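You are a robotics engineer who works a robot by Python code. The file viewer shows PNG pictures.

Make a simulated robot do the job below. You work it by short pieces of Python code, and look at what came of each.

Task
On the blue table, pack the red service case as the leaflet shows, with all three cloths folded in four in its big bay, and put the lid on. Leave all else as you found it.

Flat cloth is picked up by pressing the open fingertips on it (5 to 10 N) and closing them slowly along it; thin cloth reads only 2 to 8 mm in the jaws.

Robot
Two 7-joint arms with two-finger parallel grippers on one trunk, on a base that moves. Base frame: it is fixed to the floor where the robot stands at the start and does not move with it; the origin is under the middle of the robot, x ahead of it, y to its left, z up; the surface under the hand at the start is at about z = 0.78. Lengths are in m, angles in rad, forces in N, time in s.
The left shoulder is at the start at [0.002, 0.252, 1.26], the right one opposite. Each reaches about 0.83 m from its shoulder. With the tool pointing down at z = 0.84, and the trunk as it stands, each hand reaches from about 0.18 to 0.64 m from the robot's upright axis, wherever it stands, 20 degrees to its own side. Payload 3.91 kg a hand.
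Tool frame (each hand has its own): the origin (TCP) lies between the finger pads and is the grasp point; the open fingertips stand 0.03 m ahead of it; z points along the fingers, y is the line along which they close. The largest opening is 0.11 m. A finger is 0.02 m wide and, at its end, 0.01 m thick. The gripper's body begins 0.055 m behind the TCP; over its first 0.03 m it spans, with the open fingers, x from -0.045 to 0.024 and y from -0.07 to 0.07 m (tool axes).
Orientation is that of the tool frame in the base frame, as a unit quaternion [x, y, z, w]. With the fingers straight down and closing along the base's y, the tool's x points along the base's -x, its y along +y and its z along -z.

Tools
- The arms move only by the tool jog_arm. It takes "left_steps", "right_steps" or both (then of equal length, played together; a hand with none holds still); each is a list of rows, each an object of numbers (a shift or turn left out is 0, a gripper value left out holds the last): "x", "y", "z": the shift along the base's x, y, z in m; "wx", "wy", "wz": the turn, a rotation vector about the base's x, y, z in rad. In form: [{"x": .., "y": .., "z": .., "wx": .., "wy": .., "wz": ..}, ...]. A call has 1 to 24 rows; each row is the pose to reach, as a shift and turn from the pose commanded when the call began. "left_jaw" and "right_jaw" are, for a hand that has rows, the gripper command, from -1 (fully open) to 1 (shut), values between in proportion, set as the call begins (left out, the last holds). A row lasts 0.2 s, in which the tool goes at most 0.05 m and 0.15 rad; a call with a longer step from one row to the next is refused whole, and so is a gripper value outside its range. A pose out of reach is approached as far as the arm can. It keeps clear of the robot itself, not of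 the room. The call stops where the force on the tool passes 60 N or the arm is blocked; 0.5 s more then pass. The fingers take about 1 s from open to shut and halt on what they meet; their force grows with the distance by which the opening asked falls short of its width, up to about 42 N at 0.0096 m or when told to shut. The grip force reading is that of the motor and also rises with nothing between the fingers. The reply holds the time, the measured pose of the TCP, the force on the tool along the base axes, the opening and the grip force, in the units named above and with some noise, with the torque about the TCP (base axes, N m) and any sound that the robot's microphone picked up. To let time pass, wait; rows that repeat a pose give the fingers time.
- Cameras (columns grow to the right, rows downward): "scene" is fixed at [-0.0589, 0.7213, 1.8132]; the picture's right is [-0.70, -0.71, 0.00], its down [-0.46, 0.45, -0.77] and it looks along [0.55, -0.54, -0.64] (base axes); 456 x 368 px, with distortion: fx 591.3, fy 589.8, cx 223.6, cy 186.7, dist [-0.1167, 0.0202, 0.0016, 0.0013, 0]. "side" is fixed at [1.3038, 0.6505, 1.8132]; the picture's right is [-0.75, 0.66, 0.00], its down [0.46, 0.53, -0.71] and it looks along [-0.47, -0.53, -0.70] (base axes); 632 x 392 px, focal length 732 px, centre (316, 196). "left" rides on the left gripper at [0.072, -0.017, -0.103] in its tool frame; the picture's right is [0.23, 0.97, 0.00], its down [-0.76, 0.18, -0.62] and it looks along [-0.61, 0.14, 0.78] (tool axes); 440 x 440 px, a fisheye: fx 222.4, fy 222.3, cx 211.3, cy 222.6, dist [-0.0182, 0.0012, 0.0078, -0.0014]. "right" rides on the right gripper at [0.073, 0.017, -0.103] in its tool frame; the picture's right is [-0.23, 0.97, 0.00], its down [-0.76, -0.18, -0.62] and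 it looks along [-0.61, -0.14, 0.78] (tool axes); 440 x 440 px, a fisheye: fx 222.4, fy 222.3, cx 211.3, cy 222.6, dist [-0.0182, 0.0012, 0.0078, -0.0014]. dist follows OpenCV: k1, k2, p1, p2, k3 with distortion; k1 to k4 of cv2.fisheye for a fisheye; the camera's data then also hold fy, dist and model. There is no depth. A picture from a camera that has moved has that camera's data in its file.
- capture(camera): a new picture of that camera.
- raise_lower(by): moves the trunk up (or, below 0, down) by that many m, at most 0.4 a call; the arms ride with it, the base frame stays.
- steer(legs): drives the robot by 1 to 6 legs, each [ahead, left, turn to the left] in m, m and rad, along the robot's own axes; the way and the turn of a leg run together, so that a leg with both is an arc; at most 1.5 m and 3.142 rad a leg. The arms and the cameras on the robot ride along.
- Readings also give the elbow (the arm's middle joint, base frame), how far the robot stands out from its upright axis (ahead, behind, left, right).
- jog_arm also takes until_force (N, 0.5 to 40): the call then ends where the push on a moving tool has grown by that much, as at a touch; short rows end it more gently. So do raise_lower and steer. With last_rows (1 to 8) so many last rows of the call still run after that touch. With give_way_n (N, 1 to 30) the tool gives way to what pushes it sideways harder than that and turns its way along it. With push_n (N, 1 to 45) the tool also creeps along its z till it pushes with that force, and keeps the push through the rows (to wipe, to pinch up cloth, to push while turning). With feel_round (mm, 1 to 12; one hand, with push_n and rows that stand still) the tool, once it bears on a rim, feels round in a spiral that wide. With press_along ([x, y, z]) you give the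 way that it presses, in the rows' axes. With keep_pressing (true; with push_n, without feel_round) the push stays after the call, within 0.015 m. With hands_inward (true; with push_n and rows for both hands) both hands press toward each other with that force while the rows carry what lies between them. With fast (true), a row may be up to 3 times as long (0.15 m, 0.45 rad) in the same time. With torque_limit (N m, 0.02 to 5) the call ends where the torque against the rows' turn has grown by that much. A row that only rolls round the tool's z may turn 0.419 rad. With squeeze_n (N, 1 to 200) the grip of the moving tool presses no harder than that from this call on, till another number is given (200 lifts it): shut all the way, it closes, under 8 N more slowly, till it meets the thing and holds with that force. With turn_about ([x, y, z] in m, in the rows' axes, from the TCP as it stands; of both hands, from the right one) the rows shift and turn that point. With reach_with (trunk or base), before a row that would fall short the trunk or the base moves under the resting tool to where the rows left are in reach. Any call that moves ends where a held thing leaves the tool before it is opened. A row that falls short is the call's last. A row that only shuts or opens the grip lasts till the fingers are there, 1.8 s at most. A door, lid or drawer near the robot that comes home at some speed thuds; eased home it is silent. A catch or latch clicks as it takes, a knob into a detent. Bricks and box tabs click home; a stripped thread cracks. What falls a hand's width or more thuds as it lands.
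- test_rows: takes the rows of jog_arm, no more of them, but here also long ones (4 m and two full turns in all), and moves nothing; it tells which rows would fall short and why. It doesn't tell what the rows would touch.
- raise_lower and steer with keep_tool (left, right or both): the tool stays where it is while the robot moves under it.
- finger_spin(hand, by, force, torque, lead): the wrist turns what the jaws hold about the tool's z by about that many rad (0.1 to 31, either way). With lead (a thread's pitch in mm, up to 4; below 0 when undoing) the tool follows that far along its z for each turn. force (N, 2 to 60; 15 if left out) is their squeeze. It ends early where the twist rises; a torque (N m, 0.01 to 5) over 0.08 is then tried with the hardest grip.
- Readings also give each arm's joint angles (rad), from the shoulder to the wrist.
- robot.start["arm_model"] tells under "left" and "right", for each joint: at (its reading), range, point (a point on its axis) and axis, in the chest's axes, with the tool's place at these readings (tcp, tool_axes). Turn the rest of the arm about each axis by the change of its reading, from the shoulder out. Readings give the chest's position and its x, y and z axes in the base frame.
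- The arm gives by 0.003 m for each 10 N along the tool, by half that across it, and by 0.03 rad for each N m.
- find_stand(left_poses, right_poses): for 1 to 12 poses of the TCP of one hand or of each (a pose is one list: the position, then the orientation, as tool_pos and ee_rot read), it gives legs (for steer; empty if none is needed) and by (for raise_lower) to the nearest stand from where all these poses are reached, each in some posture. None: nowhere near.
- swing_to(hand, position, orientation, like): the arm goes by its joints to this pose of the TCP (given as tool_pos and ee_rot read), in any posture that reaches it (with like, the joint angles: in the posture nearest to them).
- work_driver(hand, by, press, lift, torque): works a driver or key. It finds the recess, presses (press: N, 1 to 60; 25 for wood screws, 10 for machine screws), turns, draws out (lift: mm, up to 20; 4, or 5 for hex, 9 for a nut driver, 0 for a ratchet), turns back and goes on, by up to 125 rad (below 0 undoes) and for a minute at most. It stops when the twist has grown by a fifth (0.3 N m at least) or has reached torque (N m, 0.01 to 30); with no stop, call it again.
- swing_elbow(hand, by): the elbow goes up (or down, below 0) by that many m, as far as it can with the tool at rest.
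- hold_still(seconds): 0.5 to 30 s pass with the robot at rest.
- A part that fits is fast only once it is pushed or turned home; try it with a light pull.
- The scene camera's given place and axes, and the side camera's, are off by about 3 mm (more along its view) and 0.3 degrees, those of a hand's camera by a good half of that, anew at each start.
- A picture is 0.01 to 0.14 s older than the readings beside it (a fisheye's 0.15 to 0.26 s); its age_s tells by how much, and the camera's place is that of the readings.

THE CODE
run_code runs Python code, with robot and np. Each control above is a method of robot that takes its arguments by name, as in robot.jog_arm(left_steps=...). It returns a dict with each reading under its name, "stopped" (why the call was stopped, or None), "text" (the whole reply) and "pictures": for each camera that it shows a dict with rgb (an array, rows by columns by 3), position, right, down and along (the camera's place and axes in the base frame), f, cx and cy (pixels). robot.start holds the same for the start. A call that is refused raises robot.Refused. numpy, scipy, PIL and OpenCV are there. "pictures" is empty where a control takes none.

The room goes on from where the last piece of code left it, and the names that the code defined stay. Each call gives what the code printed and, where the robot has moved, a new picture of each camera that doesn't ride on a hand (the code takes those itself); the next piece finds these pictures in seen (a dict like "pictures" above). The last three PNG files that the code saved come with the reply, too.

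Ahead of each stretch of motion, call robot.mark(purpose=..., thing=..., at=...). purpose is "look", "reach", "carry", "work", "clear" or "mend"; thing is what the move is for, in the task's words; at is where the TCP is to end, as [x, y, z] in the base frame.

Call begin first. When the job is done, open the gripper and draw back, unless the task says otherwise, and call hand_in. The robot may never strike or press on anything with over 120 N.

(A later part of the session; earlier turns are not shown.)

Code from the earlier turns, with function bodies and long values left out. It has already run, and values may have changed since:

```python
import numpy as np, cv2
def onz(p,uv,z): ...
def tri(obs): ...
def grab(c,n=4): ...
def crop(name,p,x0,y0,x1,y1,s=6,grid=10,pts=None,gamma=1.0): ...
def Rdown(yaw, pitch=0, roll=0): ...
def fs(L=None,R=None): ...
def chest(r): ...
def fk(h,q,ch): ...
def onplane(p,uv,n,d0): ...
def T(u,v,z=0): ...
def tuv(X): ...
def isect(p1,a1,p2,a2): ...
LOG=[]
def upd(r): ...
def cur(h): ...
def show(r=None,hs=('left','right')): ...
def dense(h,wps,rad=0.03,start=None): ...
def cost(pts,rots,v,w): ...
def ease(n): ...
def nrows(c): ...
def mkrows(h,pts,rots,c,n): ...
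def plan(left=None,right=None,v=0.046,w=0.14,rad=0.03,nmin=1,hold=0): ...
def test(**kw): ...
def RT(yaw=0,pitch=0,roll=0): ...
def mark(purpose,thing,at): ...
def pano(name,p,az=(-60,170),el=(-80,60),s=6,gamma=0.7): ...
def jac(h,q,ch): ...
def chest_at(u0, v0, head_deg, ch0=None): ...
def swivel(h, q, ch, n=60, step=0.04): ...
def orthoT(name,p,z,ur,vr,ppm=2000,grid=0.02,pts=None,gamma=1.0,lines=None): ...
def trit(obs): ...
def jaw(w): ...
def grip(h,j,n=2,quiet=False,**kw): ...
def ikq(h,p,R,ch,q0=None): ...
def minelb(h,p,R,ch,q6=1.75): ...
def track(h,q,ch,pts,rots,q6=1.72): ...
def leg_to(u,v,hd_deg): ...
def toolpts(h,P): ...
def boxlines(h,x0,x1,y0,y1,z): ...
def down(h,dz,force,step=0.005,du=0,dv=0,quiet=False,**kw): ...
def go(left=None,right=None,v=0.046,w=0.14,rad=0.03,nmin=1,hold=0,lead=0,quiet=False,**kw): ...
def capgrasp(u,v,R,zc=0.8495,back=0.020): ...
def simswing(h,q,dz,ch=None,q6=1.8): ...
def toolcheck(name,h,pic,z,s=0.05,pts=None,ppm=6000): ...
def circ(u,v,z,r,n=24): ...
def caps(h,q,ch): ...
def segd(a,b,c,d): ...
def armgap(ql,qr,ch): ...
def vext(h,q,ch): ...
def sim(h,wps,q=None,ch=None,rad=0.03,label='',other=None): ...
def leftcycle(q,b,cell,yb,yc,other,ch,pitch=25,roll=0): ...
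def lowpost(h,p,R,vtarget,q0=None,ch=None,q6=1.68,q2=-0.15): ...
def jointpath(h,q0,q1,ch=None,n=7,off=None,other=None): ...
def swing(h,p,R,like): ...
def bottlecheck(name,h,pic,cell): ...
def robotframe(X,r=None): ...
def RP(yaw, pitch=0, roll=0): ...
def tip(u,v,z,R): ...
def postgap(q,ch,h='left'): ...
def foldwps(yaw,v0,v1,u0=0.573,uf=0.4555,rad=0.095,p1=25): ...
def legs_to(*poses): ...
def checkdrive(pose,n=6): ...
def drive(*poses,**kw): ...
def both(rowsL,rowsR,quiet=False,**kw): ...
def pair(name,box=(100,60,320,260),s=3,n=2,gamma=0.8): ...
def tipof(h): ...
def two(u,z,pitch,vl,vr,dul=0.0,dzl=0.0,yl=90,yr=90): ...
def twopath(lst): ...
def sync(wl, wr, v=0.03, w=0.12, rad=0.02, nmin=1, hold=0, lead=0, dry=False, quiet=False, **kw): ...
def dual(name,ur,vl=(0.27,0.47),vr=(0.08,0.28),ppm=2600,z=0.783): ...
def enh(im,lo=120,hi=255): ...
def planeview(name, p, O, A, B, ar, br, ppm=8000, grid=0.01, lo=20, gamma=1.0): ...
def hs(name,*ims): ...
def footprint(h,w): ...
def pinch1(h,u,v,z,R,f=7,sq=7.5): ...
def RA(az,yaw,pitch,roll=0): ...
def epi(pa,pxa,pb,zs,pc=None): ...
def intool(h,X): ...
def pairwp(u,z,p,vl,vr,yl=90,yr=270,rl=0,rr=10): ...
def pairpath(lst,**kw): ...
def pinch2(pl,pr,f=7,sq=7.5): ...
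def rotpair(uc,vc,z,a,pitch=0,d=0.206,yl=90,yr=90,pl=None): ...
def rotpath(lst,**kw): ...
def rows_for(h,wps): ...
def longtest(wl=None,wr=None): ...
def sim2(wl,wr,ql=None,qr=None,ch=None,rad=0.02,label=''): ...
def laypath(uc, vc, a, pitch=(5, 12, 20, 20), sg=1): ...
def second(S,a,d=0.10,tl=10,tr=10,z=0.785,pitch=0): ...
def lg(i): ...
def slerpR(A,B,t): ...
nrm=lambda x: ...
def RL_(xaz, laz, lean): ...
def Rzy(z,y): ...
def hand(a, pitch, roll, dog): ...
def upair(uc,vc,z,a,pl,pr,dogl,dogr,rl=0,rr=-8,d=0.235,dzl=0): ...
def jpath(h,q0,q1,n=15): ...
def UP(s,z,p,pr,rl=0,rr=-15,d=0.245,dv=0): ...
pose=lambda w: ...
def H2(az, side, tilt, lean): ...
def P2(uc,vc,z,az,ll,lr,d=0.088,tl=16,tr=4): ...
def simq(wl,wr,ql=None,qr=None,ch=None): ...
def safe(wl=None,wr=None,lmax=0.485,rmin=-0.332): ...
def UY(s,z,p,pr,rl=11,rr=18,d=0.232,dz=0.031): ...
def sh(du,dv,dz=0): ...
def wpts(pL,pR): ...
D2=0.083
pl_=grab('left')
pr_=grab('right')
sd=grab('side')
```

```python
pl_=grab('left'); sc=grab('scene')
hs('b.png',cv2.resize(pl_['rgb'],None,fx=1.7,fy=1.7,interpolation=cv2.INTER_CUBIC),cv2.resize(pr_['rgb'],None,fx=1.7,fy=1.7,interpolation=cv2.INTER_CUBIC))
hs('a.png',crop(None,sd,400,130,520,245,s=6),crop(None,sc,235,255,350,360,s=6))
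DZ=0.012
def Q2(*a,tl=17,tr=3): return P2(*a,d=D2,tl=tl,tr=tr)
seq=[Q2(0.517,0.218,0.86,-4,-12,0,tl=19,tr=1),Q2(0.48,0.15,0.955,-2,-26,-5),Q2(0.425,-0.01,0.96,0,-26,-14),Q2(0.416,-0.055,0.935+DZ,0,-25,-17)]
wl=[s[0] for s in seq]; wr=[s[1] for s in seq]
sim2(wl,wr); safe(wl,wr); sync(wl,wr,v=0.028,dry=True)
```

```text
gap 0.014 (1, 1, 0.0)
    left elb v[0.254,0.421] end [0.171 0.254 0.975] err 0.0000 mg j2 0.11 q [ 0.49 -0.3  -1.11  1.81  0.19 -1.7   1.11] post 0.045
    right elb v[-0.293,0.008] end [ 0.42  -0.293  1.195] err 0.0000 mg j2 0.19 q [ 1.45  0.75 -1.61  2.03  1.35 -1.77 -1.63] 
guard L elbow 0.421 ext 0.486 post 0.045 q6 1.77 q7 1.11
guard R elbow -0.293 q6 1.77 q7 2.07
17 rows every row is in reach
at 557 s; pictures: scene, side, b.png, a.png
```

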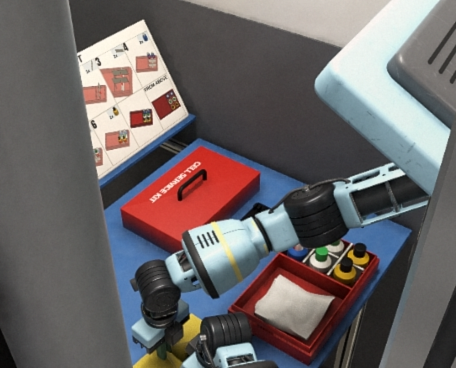

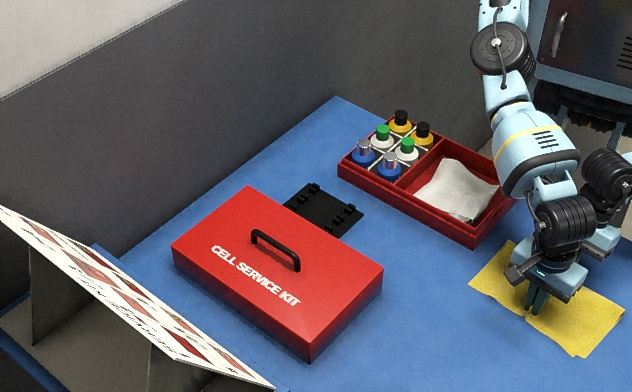

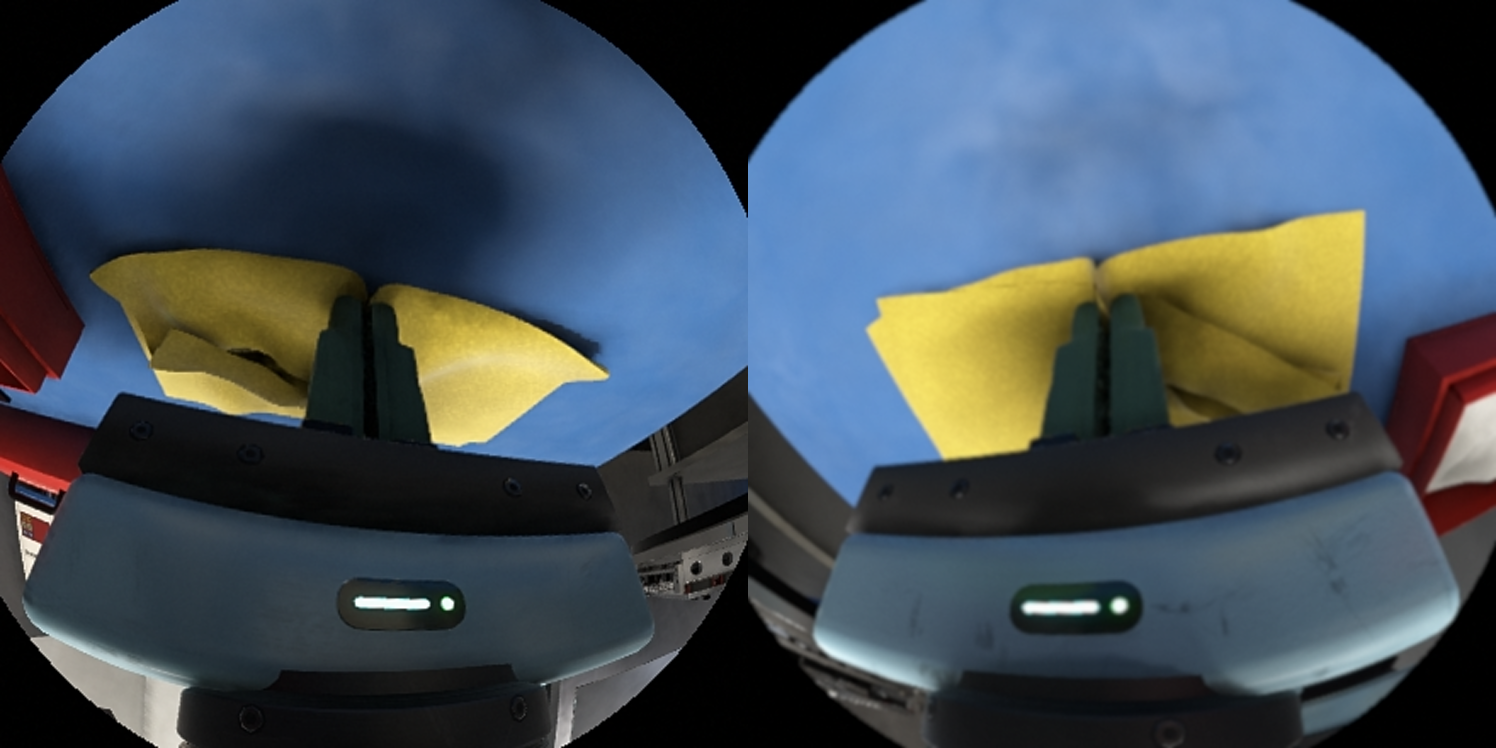

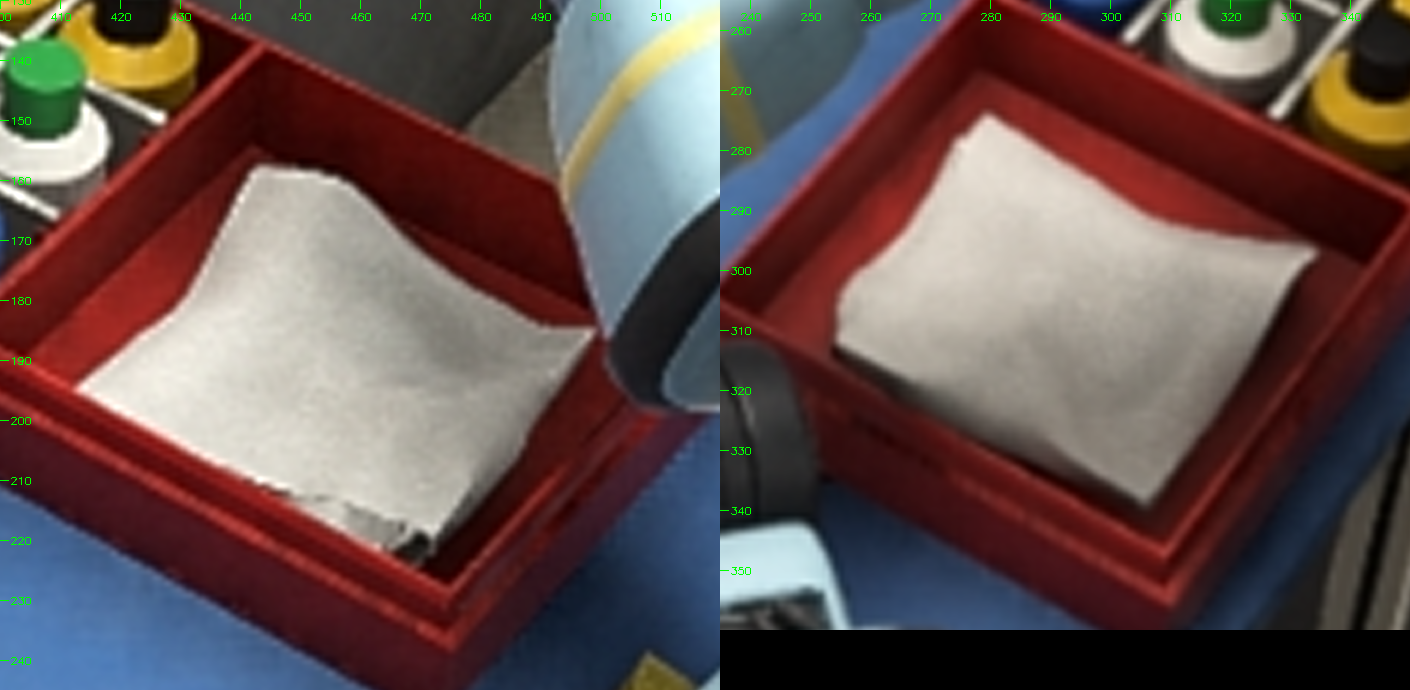

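```python
mark('carry','yellow cloth',seq[-1][1][0])
sync(wl[:2],wr[:2],v=0.026,squeeze_n=18)
pl_=grab('left'); pr_=grab('right'); sd=grab('side'); sc=grab('scene')
hs('b.png',cv2.resize(pl_['rgb'],None,fx=1.7,fy=1.7,interpolation=cv2.INTER_CUBIC),cv2.resize(pr_['rgb'],None,fx=1.7,fy=1.7,interpolation=cv2.INTER_CUBIC))
hs('a.png',crop(None,sd,450,130,600,280,s=5),crop(None,sc,170,240,300,368,s=5))
```

```text
10 rows every row is in reach
t 559.6 stopped: None | base [0.0579, 0.1132, 0.367] chest [0.0405, 0.1053, 1.2625] trunk [-0.514, 0.0]
  left uvz [0.4222 0.1574 0.979 ] zdir [ 0.276 -0.426 -0.862] yaw -2.2 F [ 1.3 -0.1  0.8] w 0.0022 gf 18.5 elb [0.164 0.376 0.958] q [ 0.49  0.05 -0.65  2.06  0.53 -1.8   0.75]
  right uvz [0.5223 0.1505 0.9835] zdir [-0.059 -0.082 -0.995] yaw 177.7 F [-1.3 -0.4 -0.7] w 0.0031 gf 17.0 elb [ 0.441 -0.126  1.143] q [ 1.3   0.22 -1.29  1.45  1.21 -1.8  -1.74]
  >> left joints allow a turn about the tool's z of: [5.934, -0.524]
  >> right joints allow a turn about the tool's z of: [4.887, -1.222]
  >> stops so far: 3
at 561 s; pictures: scene, side, b.png, a.png
```

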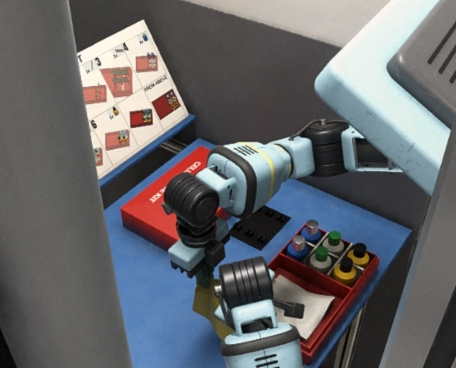

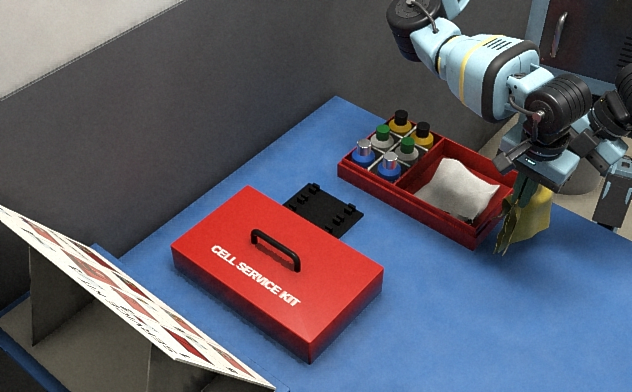

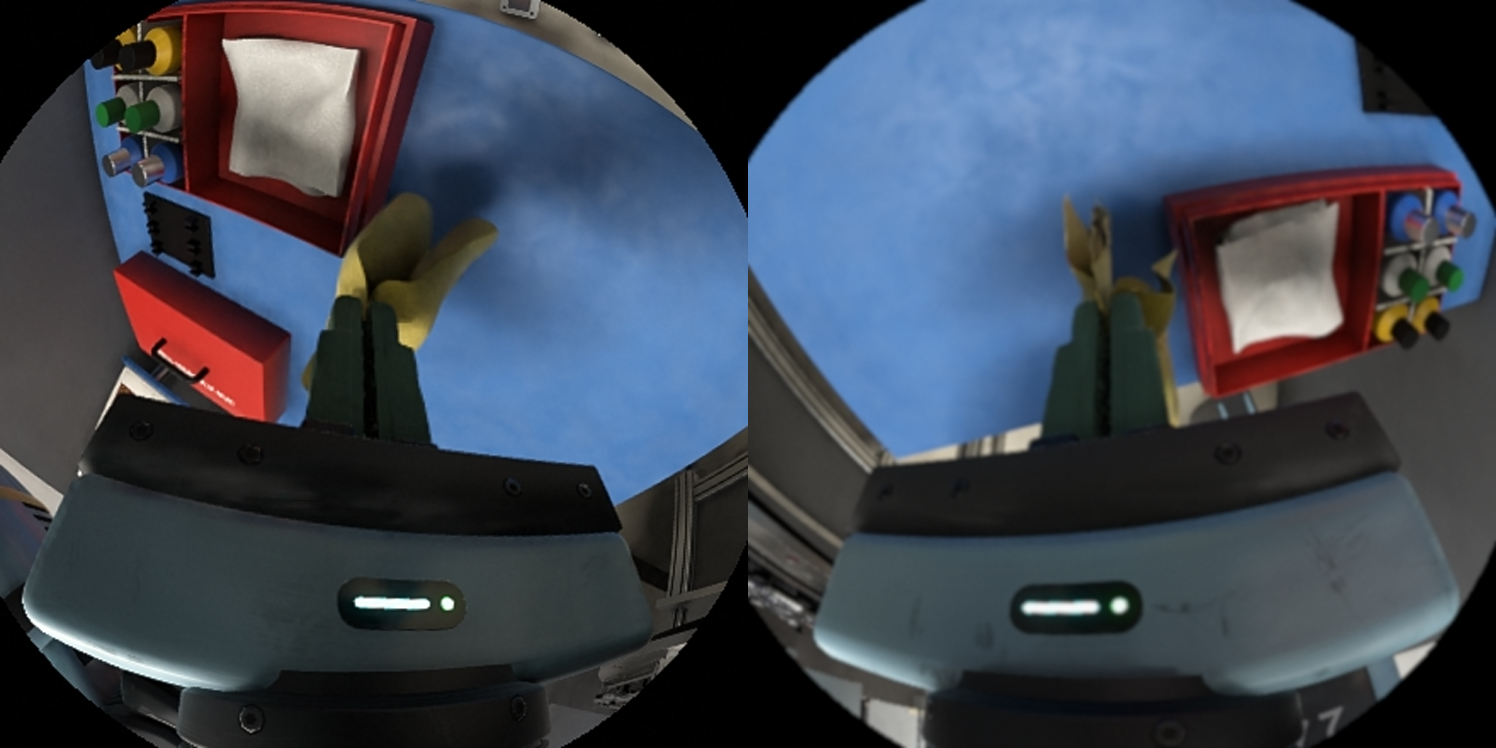

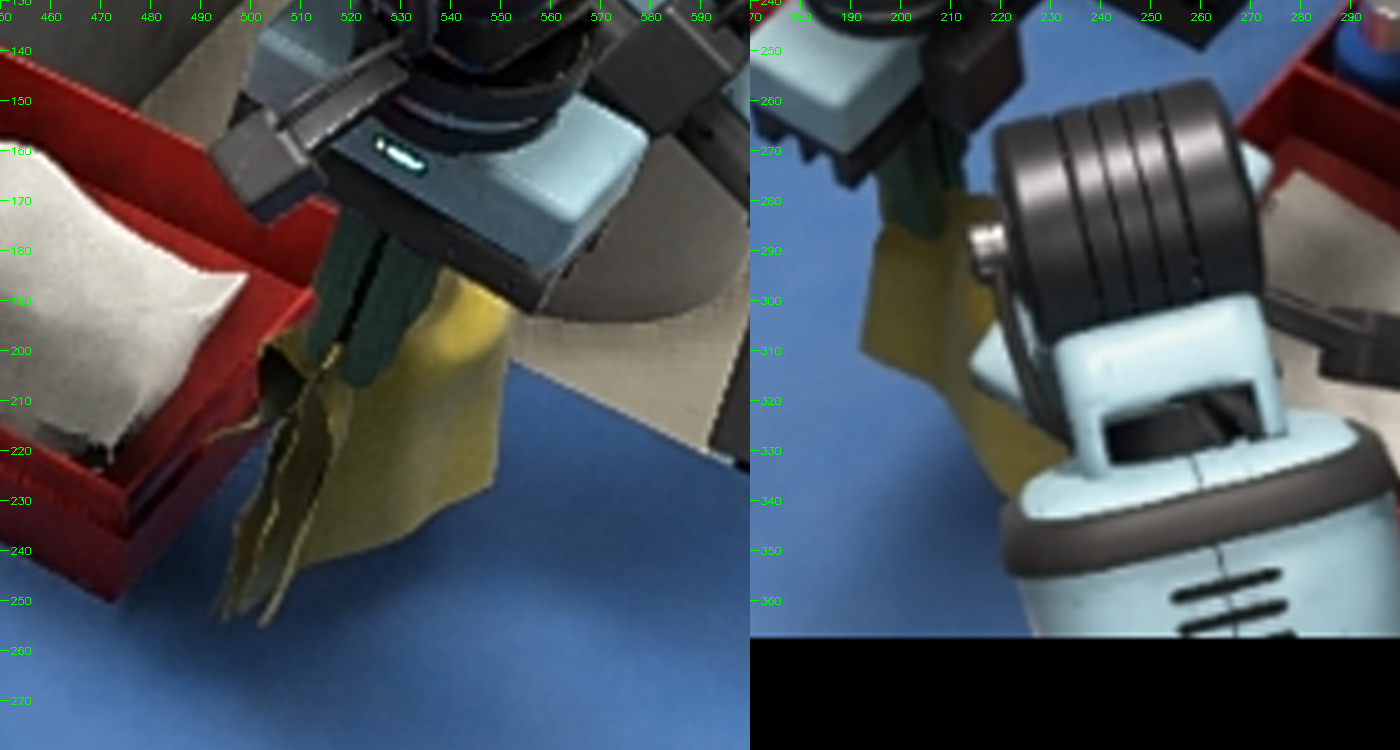

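```python
hs('a.png',crop(None,sd,480,180,560,265,s=9,gamma=0.8),crop(None,pr_,170,100,280,260,s=5,gamma=0.7))
hs('b.png',crop(None,pl_,160,100,310,250,s=5,gamma=0.7),crop(None,sc,185,265,250,345,s=8,gamma=0.7))
print(trit([(sd,(492,218)),(pr_,(249,147))]))
print(trit([(sd,(502,255.5)),(pr_,(186,114))]))
print(tipof('left'),tipof('right'))
```

```text
(array([0.5074, 0.1063, 0.8786]), [array([-0.9, -0.2]), array([-1.4,  0.9])])
(array([0.5532, 0.1571, 0.8557]), [array([-0.8, -0. ]), array([-0.9,  0.9])])
[0.4305 0.1446 0.9531] [0.5205 0.148  0.9537]
at 561 s; pictures: a.png, b.png
```

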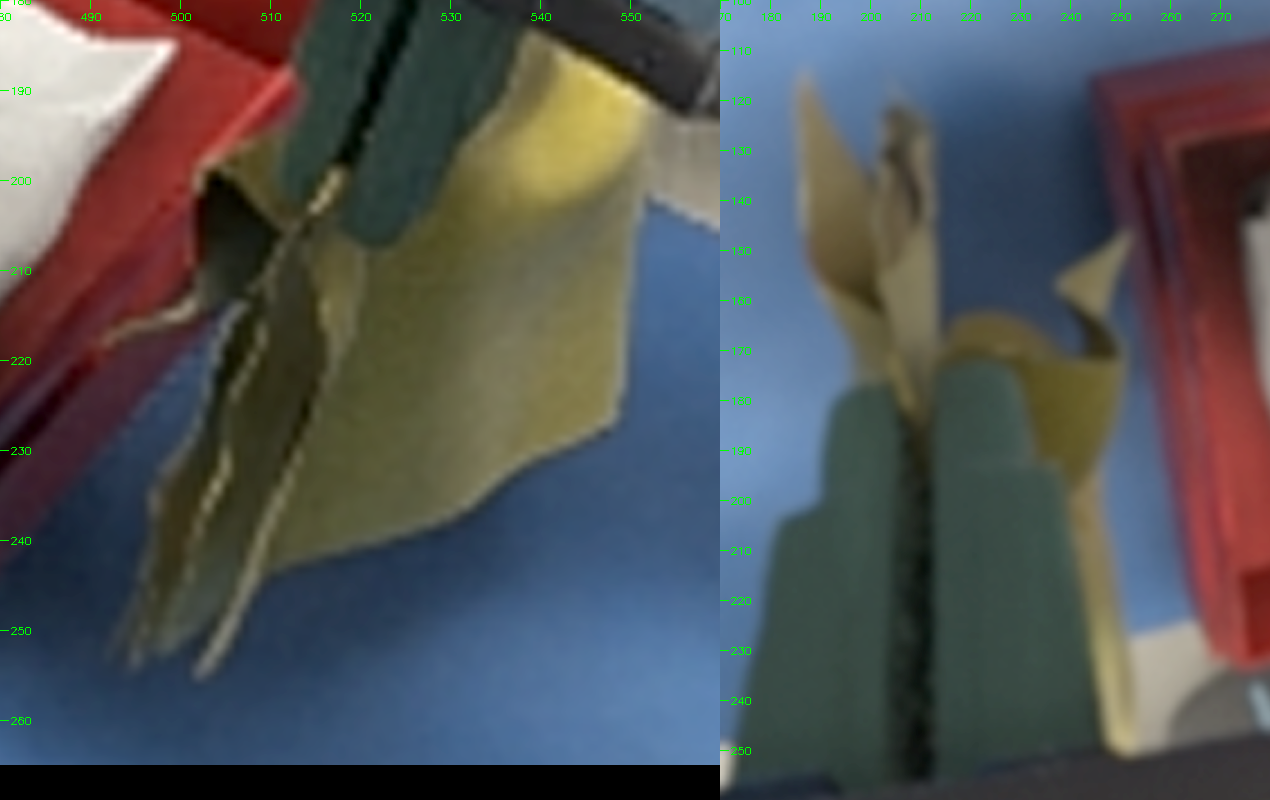

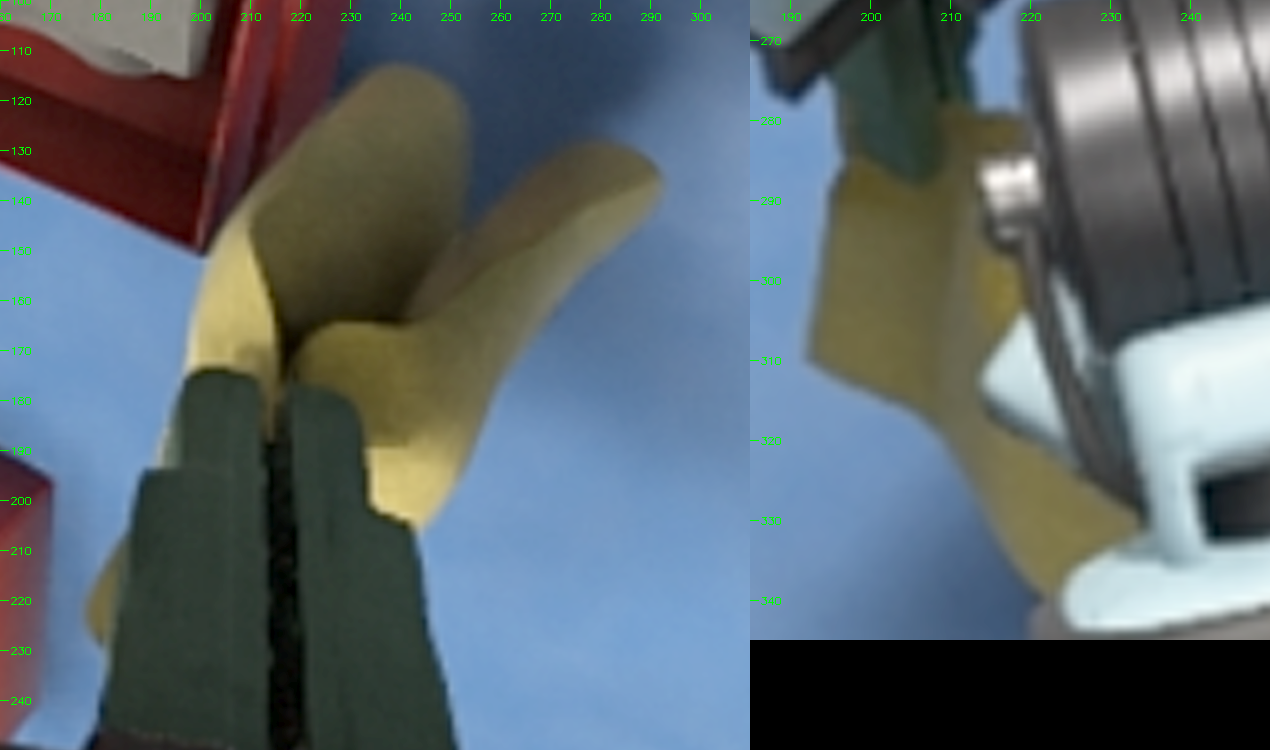

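```python
print('near-left bottom',trit([(sd,(548,227)),(pl_,(291,136))]))
epi(sd,(548,227),pl_,[0.83,0.85,0.87])
# white cloth corners: left camera and right camera
hs('a.png',crop(None,pl_,100,0,260,140,s=4.5),crop(None,pr_,240,90,400,240,s=4.5))
```

```text
near-left bottom (array([0.423 , 0.1794, 0.8374]), [array([-2. , -0.9]), array([3.5, 1.2])])
    [0.415 0.181 0.83 ] [300. 130.] 
    [0.435 0.187 0.85 ] [294. 154.] 
    [0.455 0.192 0.87 ] [286. 180.]
at 561 s; pictures: a.png
```

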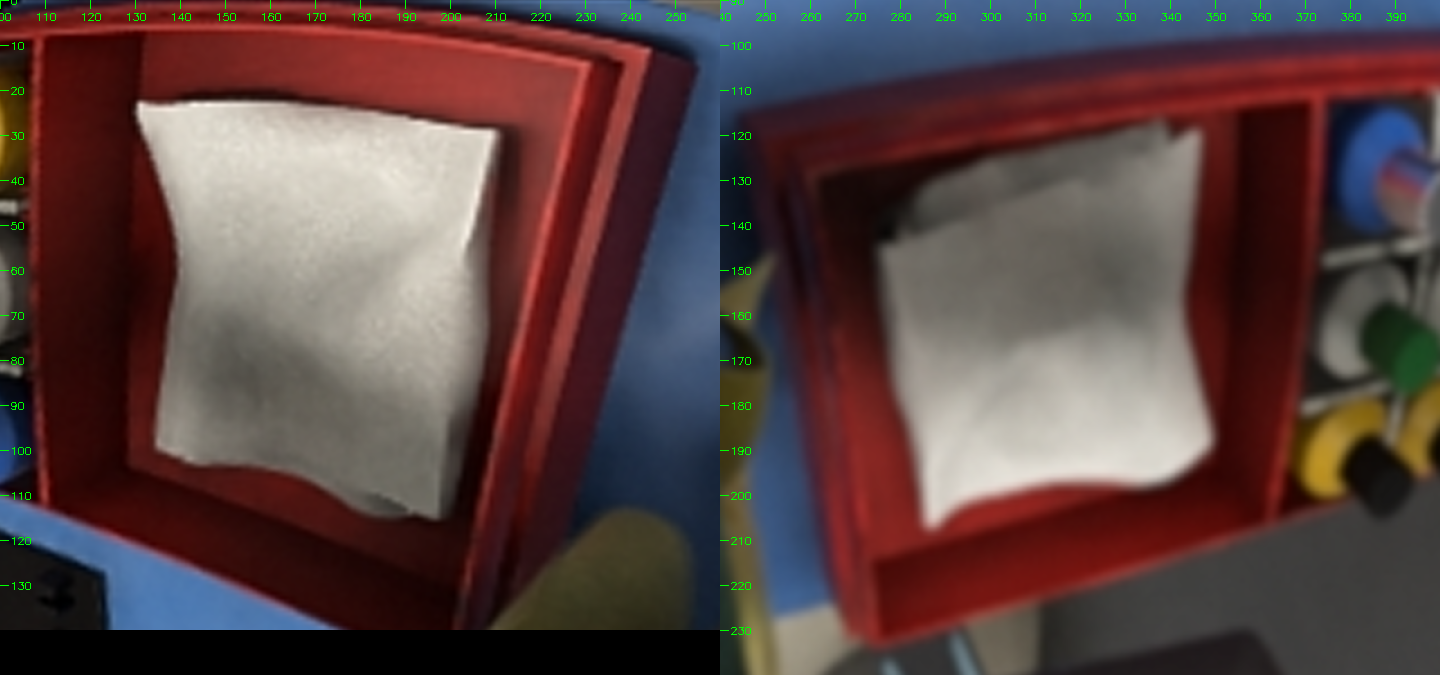

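```python
print('near-left',trit([(pl_,(210.5,29)),(pr_,(286.5,208))]),trit([(sd,(499.5,185)),(pr_,(286.5,208))]))
print('near-right',trit([(pl_,(130.5,22.5)),(pr_,(350,188))]),trit([(sd,(442.5,157.5)),(pl_,(130.5,22.5))]))
print('far-right',trit([(pl_,(134.5,99.5)),(pr_,(347,118.5))]))
print('far-left',trit([(pl_,(198,115)),(pr_,(275,144.5))]))
for r in LOG[173:176]: print(np.round(tuv(r['left_tool_pos']),3),np.round(tuv(r['right_tool_pos']),3),r['left_force'],r['right_force'])
```

```text
near-left (array([0.3459, 0.0443, 0.803 ]), [array([1.9, 0.6]), array([1.3, 0.3])]) (array([0.3538, 0.0495, 0.8105]), [array([-0.2, -0. ]), array([-0.2,  0.1])])
near-right (array([ 0.3493, -0.0906,  0.8015]), [array([1.2, 0.1]), array([0.9, 0.4])]) (array([ 0.3492, -0.086 ,  0.8057]), [array([-0.3, -0.9]), array([1.3, 0.3])])
far-right (array([ 0.485 , -0.0788,  0.7971]), [array([1.2, 0.2]), array([1.3, 0.4])])
far-left (array([0.4682, 0.0522, 0.8049]), [array([1.9, 0.7]), array([1.9, 0.2])])
[ 0.356 -0.049  0.957] [ 0.462 -0.047  0.96 ] [0.0, 0.3, 0.2] [-0.4, -0.4, -0.1]
[0.351 0.034 0.833] [0.457 0.042 0.833] [0.4, -0.1, 0.2] [-0.5, -0.4, -0.1]
[0.352 0.038 0.834] [0.457 0.043 0.834] [0.1, -0.2, 0.3] [-0.5, -0.4, -0.2]
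at 561 s; pictures: none, as the robot has not moved
```

```python
def Q3(uc,vc,z,az,ll,lr,dzl=0.0,tl=17,tr=3):
    a_,b_=P2(uc,vc,z,az,ll,lr,d=D2,tl=tl,tr=tr); return (a_[0]+np.array([0,0,dzl]),a_[1]),b_
seq=[Q3(0.452,0.08,0.965,-1,-26,-9),Q3(0.42,-0.01,0.962,0,-26,-14),Q3(0.412,-0.07,0.94,0,-25,-18,0.003),Q3(0.411,-0.094,0.922,0,-24,-19,0.005)]
wl=[s[0] for s in seq]; wr=[s[1] for s in seq]
sim2(wl,wr)
if safe(wl,wr):
    mark('carry','yellow cloth',wr[-1][0]); sync(wl,wr,v=0.022)
pl_=grab('left'); pr_=grab('right'); sd=grab('side'); sc=grab('scene')
hs('b.png',crop(None,pl_,90,40,330,280,s=3.2,gamma=0.8,grid=20),crop(None,pr_,90,40,330,280,s=3.2,gamma=0.8,grid=20))
hs('a.png',crop(None,sd,370,90,520,245,s=5),crop(None,sc,235,220,380,360,s=5))
```

```text
gap 0.023 (5, 5, 0.28)
    left elb v[0.237,0.389] end [0.18  0.237 0.987] err 0.0000 mg j2 0.05 q [ 0.53 -0.35 -1.2   1.66  0.19 -1.61  1.2 ] post 0.070
    right elb v[-0.319,-0.128] end [ 0.404 -0.319  1.189] err 0.0000 mg j6 0.24 q [ 1.41  0.84 -1.65  2.06  1.28 -1.74 -1.67] 
guard L elbow 0.389 ext 0.454 post 0.070 q6 1.77 q7 1.20
guard R elbow -0.319 q6 1.77 q7 1.73
14 rows every row is in reach
t 565.2 stopped: None | base [0.0579, 0.1132, 0.367] chest [0.0404, 0.1053, 1.2626] trunk [-0.514, 0.0]
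  left uvz [ 0.3542 -0.0891  0.9526] zdir [ 0.29  -0.393 -0.873] yaw 0.3 F [ 0.4 -0.1  0.3] w 0.0022 gf 18.0 elb [0.288 0.289 1.065] q [ 1.02 -0.25 -1.54  1.66  0.61 -1.4   1.67]
  right uvz [ 0.4547 -0.0837  0.9502] zdir [-0.053 -0.332 -0.942] yaw -179.7 F [-0.8 -0.3 -0.3] w 0.0031 gf 17.1 elb [ 0.406 -0.317  1.191] q [ 1.42  0.83 -1.67  2.06  1.28 -1.74 -1.67]
  >> left joints allow a turn about the tool's z of: [1.745, 0.0]
  >> right joints allow a turn about the tool's z of: [4.712, -1.396]
  >> stops so far: 3
at 565 s; pictures: scene, side, b.png, a.png
```

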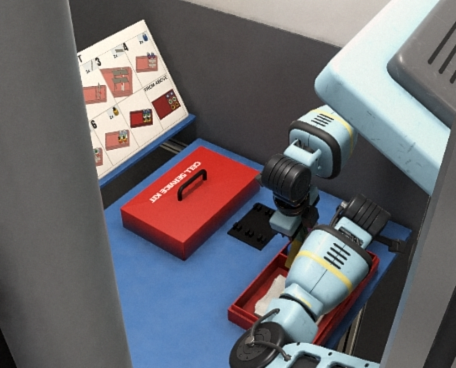

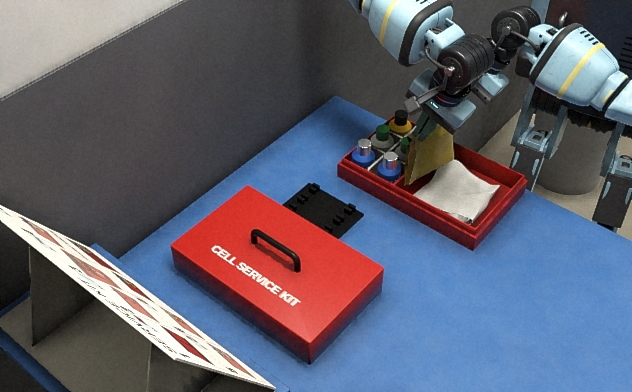

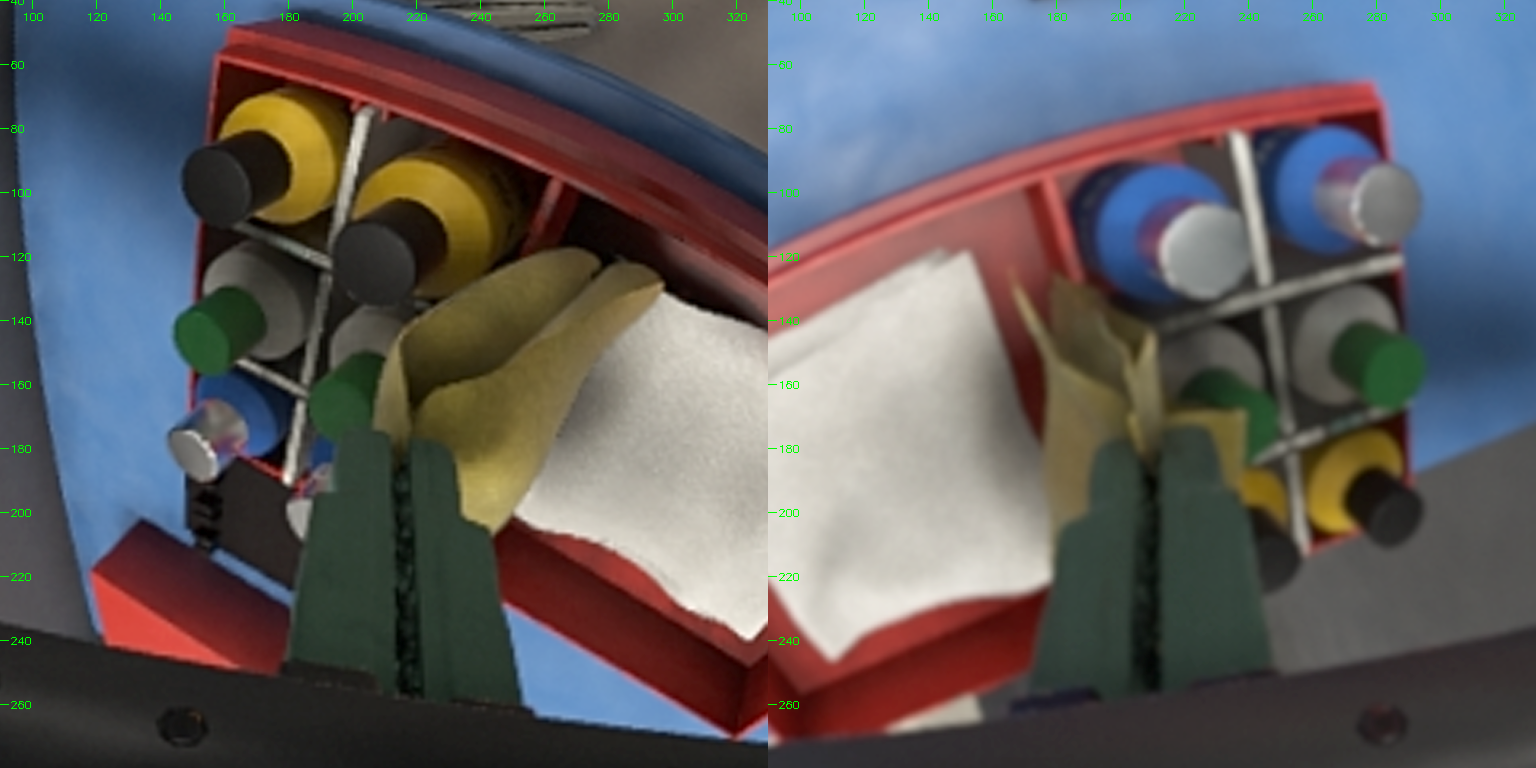

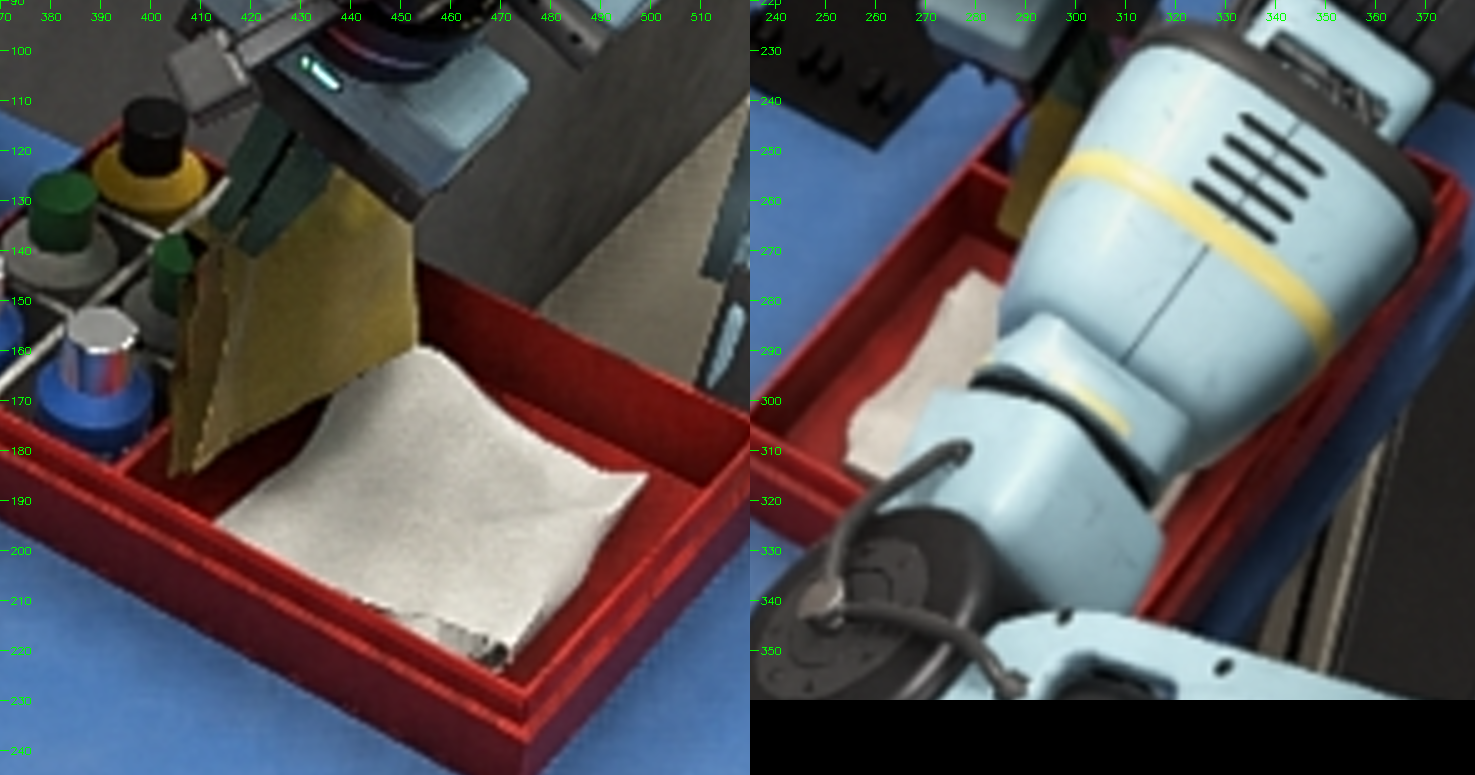

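```python
seq=[Q3(0.411,-0.088,0.896,0,-24,-19,0.008),Q3(0.411,-0.03,0.883,0,-22,-18,0.007),Q3(0.411,0.006,0.857,0,-19,-16,0.004),Q3(0.411,0.033,0.823,0,-16,-15,0.002)]
wl=[s[0] for s in seq]; wr=[s[1] for s in seq]
if safe(wl,wr):
    mark('carry','yellow cloth',wr[-1][0]); sync(wl,wr,v=0.014,rad=0.012)
pl_=grab('left'); pr_=grab('right'); sd=grab('side'); sc=grab('scene')
hs('b.png',crop(None,pl_,40,20,380,300,s=2.3,gamma=0.8,grid=20),crop(None,pr_,60,20,400,300,s=2.3,gamma=0.8,grid=20))
hs('a.png',crop(None,sd,380,120,530,255,s=5),crop(None,sc,215,230,360,368,s=5))
```

```text
guard L elbow 0.391 ext 0.455 post 0.078 q6 1.40 q7 1.67
guard R elbow -0.318 q6 1.74 q7 1.67
14 rows every row is in reach
t 568.4 stopped: None | base [0.0579, 0.1132, 0.367] chest [0.0406, 0.1055, 1.2625] trunk [-0.514, 0.0]
  left uvz [0.3539 0.0338 0.8531] zdir [ 0.293 -0.266 -0.918] yaw 0.1 F [ 0.3 -0.1  0.7] w 0.0022 gf 18.4 elb [0.268 0.391 1.037] q [ 0.96  0.06 -1.67  1.8   0.54 -1.33  1.62]
  right uvz [0.4541 0.0408 0.8519] zdir [-0.054 -0.256 -0.965] yaw 179.7 F [-0.8 -0.5 -0.6] w 0.0031 gf 17.5 elb [ 0.428 -0.204  1.125] q [ 1.25  0.46 -1.7   1.7   1.17 -1.58 -1.6 ]
  >> left joints allow a turn about the tool's z of: [2.793, -1.92]
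  >> right joints allow a turn about the tool's z of: [4.887, -1.396]
  >> stops so far: 3
at 569 s; pictures: scene, side, b.png, a.png
```

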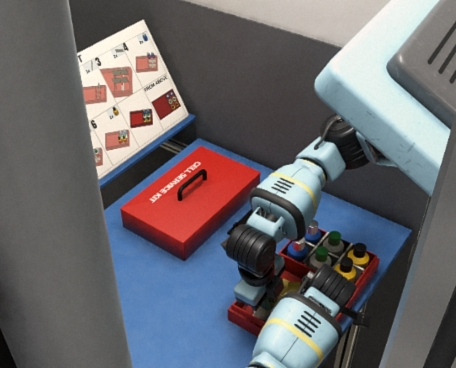

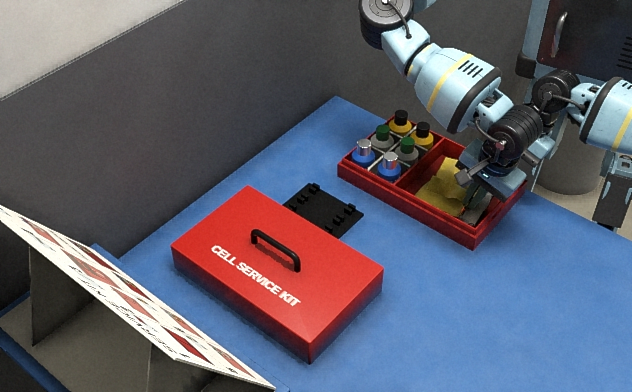

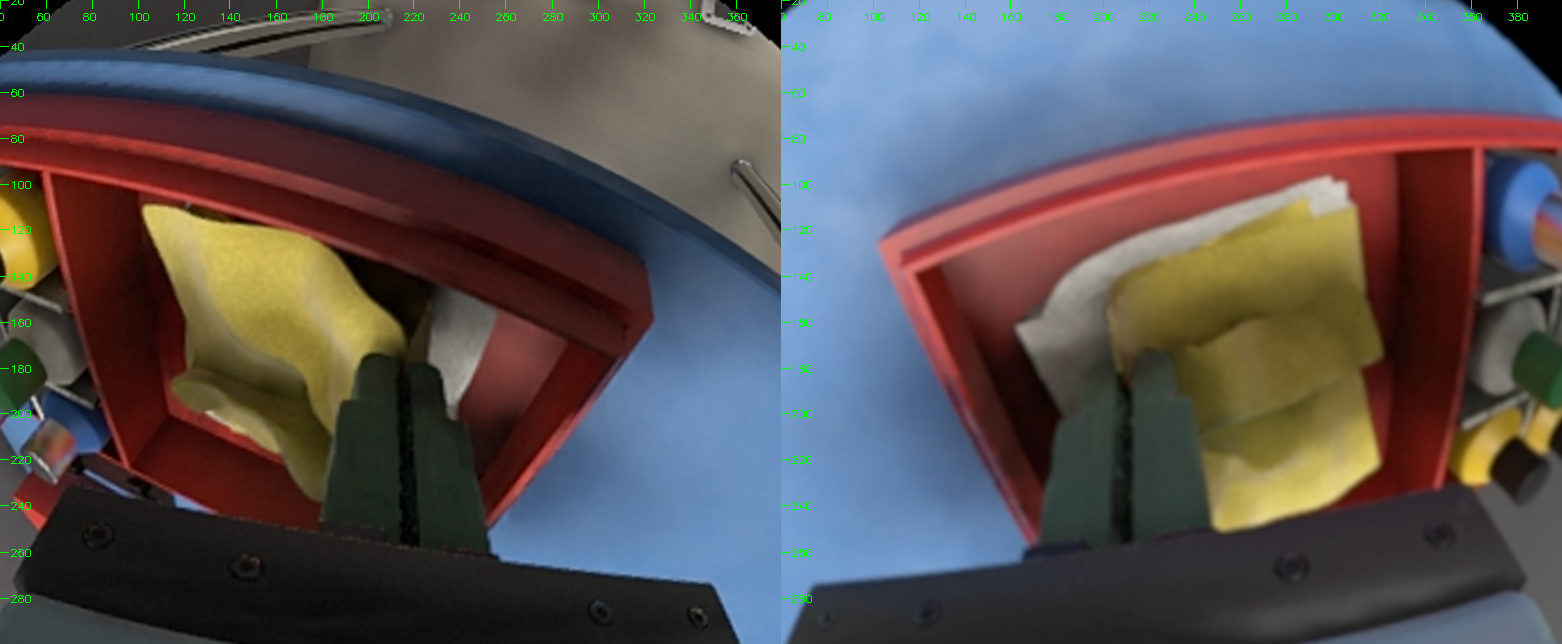

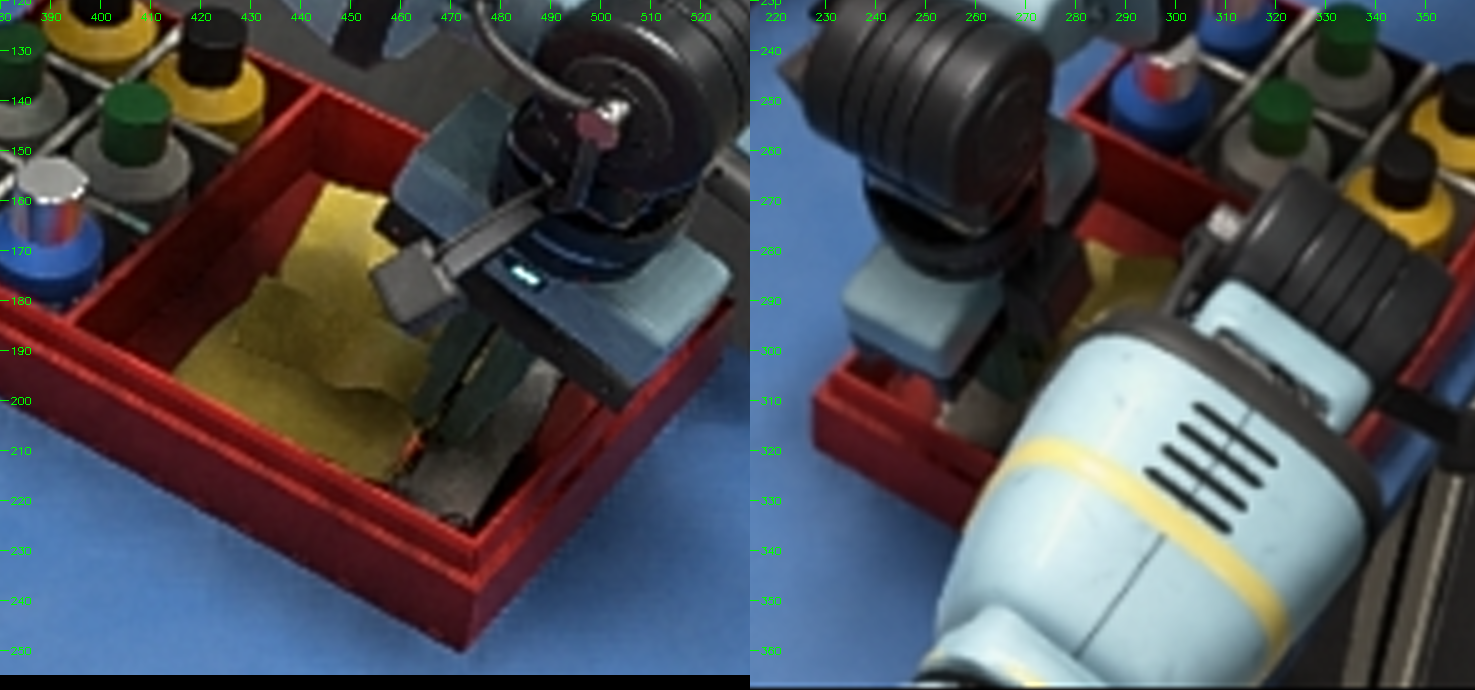

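```python
pl0,Rl0=cur('left'); pr0,Rr0=cur('right')
mark('clear','yellow cloth',pr0+T(0,0.012,0.035))
both([sh(0,0.003,0),sh(0,0.005,0.001)],[sh(0,0.003,0),sh(0,0.005,0.001)],left_jaw=jaw(0.02),right_jaw=jaw(0.02),quiet=True)
wl=[(pl0+T(0,0.016,0.04),Rl0)]; wr=[(pr0+T(0,0.014,0.035),Rr0)]
if safe(wl,wr): sync(wl,wr,v=0.02)
pl_=grab('left'); pr_=grab('right'); sd=grab('side'); sc=grab('scene')
hs('b.png',crop(None,pl_,60,40,300,280,s=3.2,gamma=0.8,grid=20),crop(None,pr_,130,40,370,280,s=3.2,gamma=0.8,grid=20))
hs('a.png',crop(None,sd,390,130,520,245,s=6),orthoT(None,pr_,0.81,(0.32,0.52),(-0.11,0.09),ppm=3400,gamma=0.9))
```

```text
guard L elbow 0.408 ext 0.471 post 0.073 q6 1.41 q7 1.63
guard R elbow -0.200 q6 1.64 q7 1.59
3 rows every row is in reach
t 570.5 stopped: None | base [0.0579, 0.1132, 0.367] chest [0.041, 0.1055, 1.2622] trunk [-0.514, 0.0]
  left uvz [0.3537 0.05   0.8924] zdir [ 0.292 -0.264 -0.919] yaw -0.0 F [ 0.2 -0.2 -0.2] w 0.0201 gf 0.1 elb [0.279 0.408 1.052] q [ 1.02  0.11 -1.62  1.92  0.6  -1.41  1.63]
  right uvz [0.4539 0.0548 0.8866] zdir [-0.054 -0.254 -0.966] yaw 179.7 F [-0.3 -0.7 -0.2] w 0.0201 gf 0.0 elb [ 0.435 -0.196  1.138] q [ 1.3   0.44 -1.66  1.74  1.23 -1.64 -1.57]
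  >> left joints allow a turn about the tool's z of: [3.316, -1.92]
  >> right joints allow a turn about the tool's z of: [4.712, -1.396]
  >> stops so far: 3
at 570 s; pictures: scene, side, b.png, a.png
```

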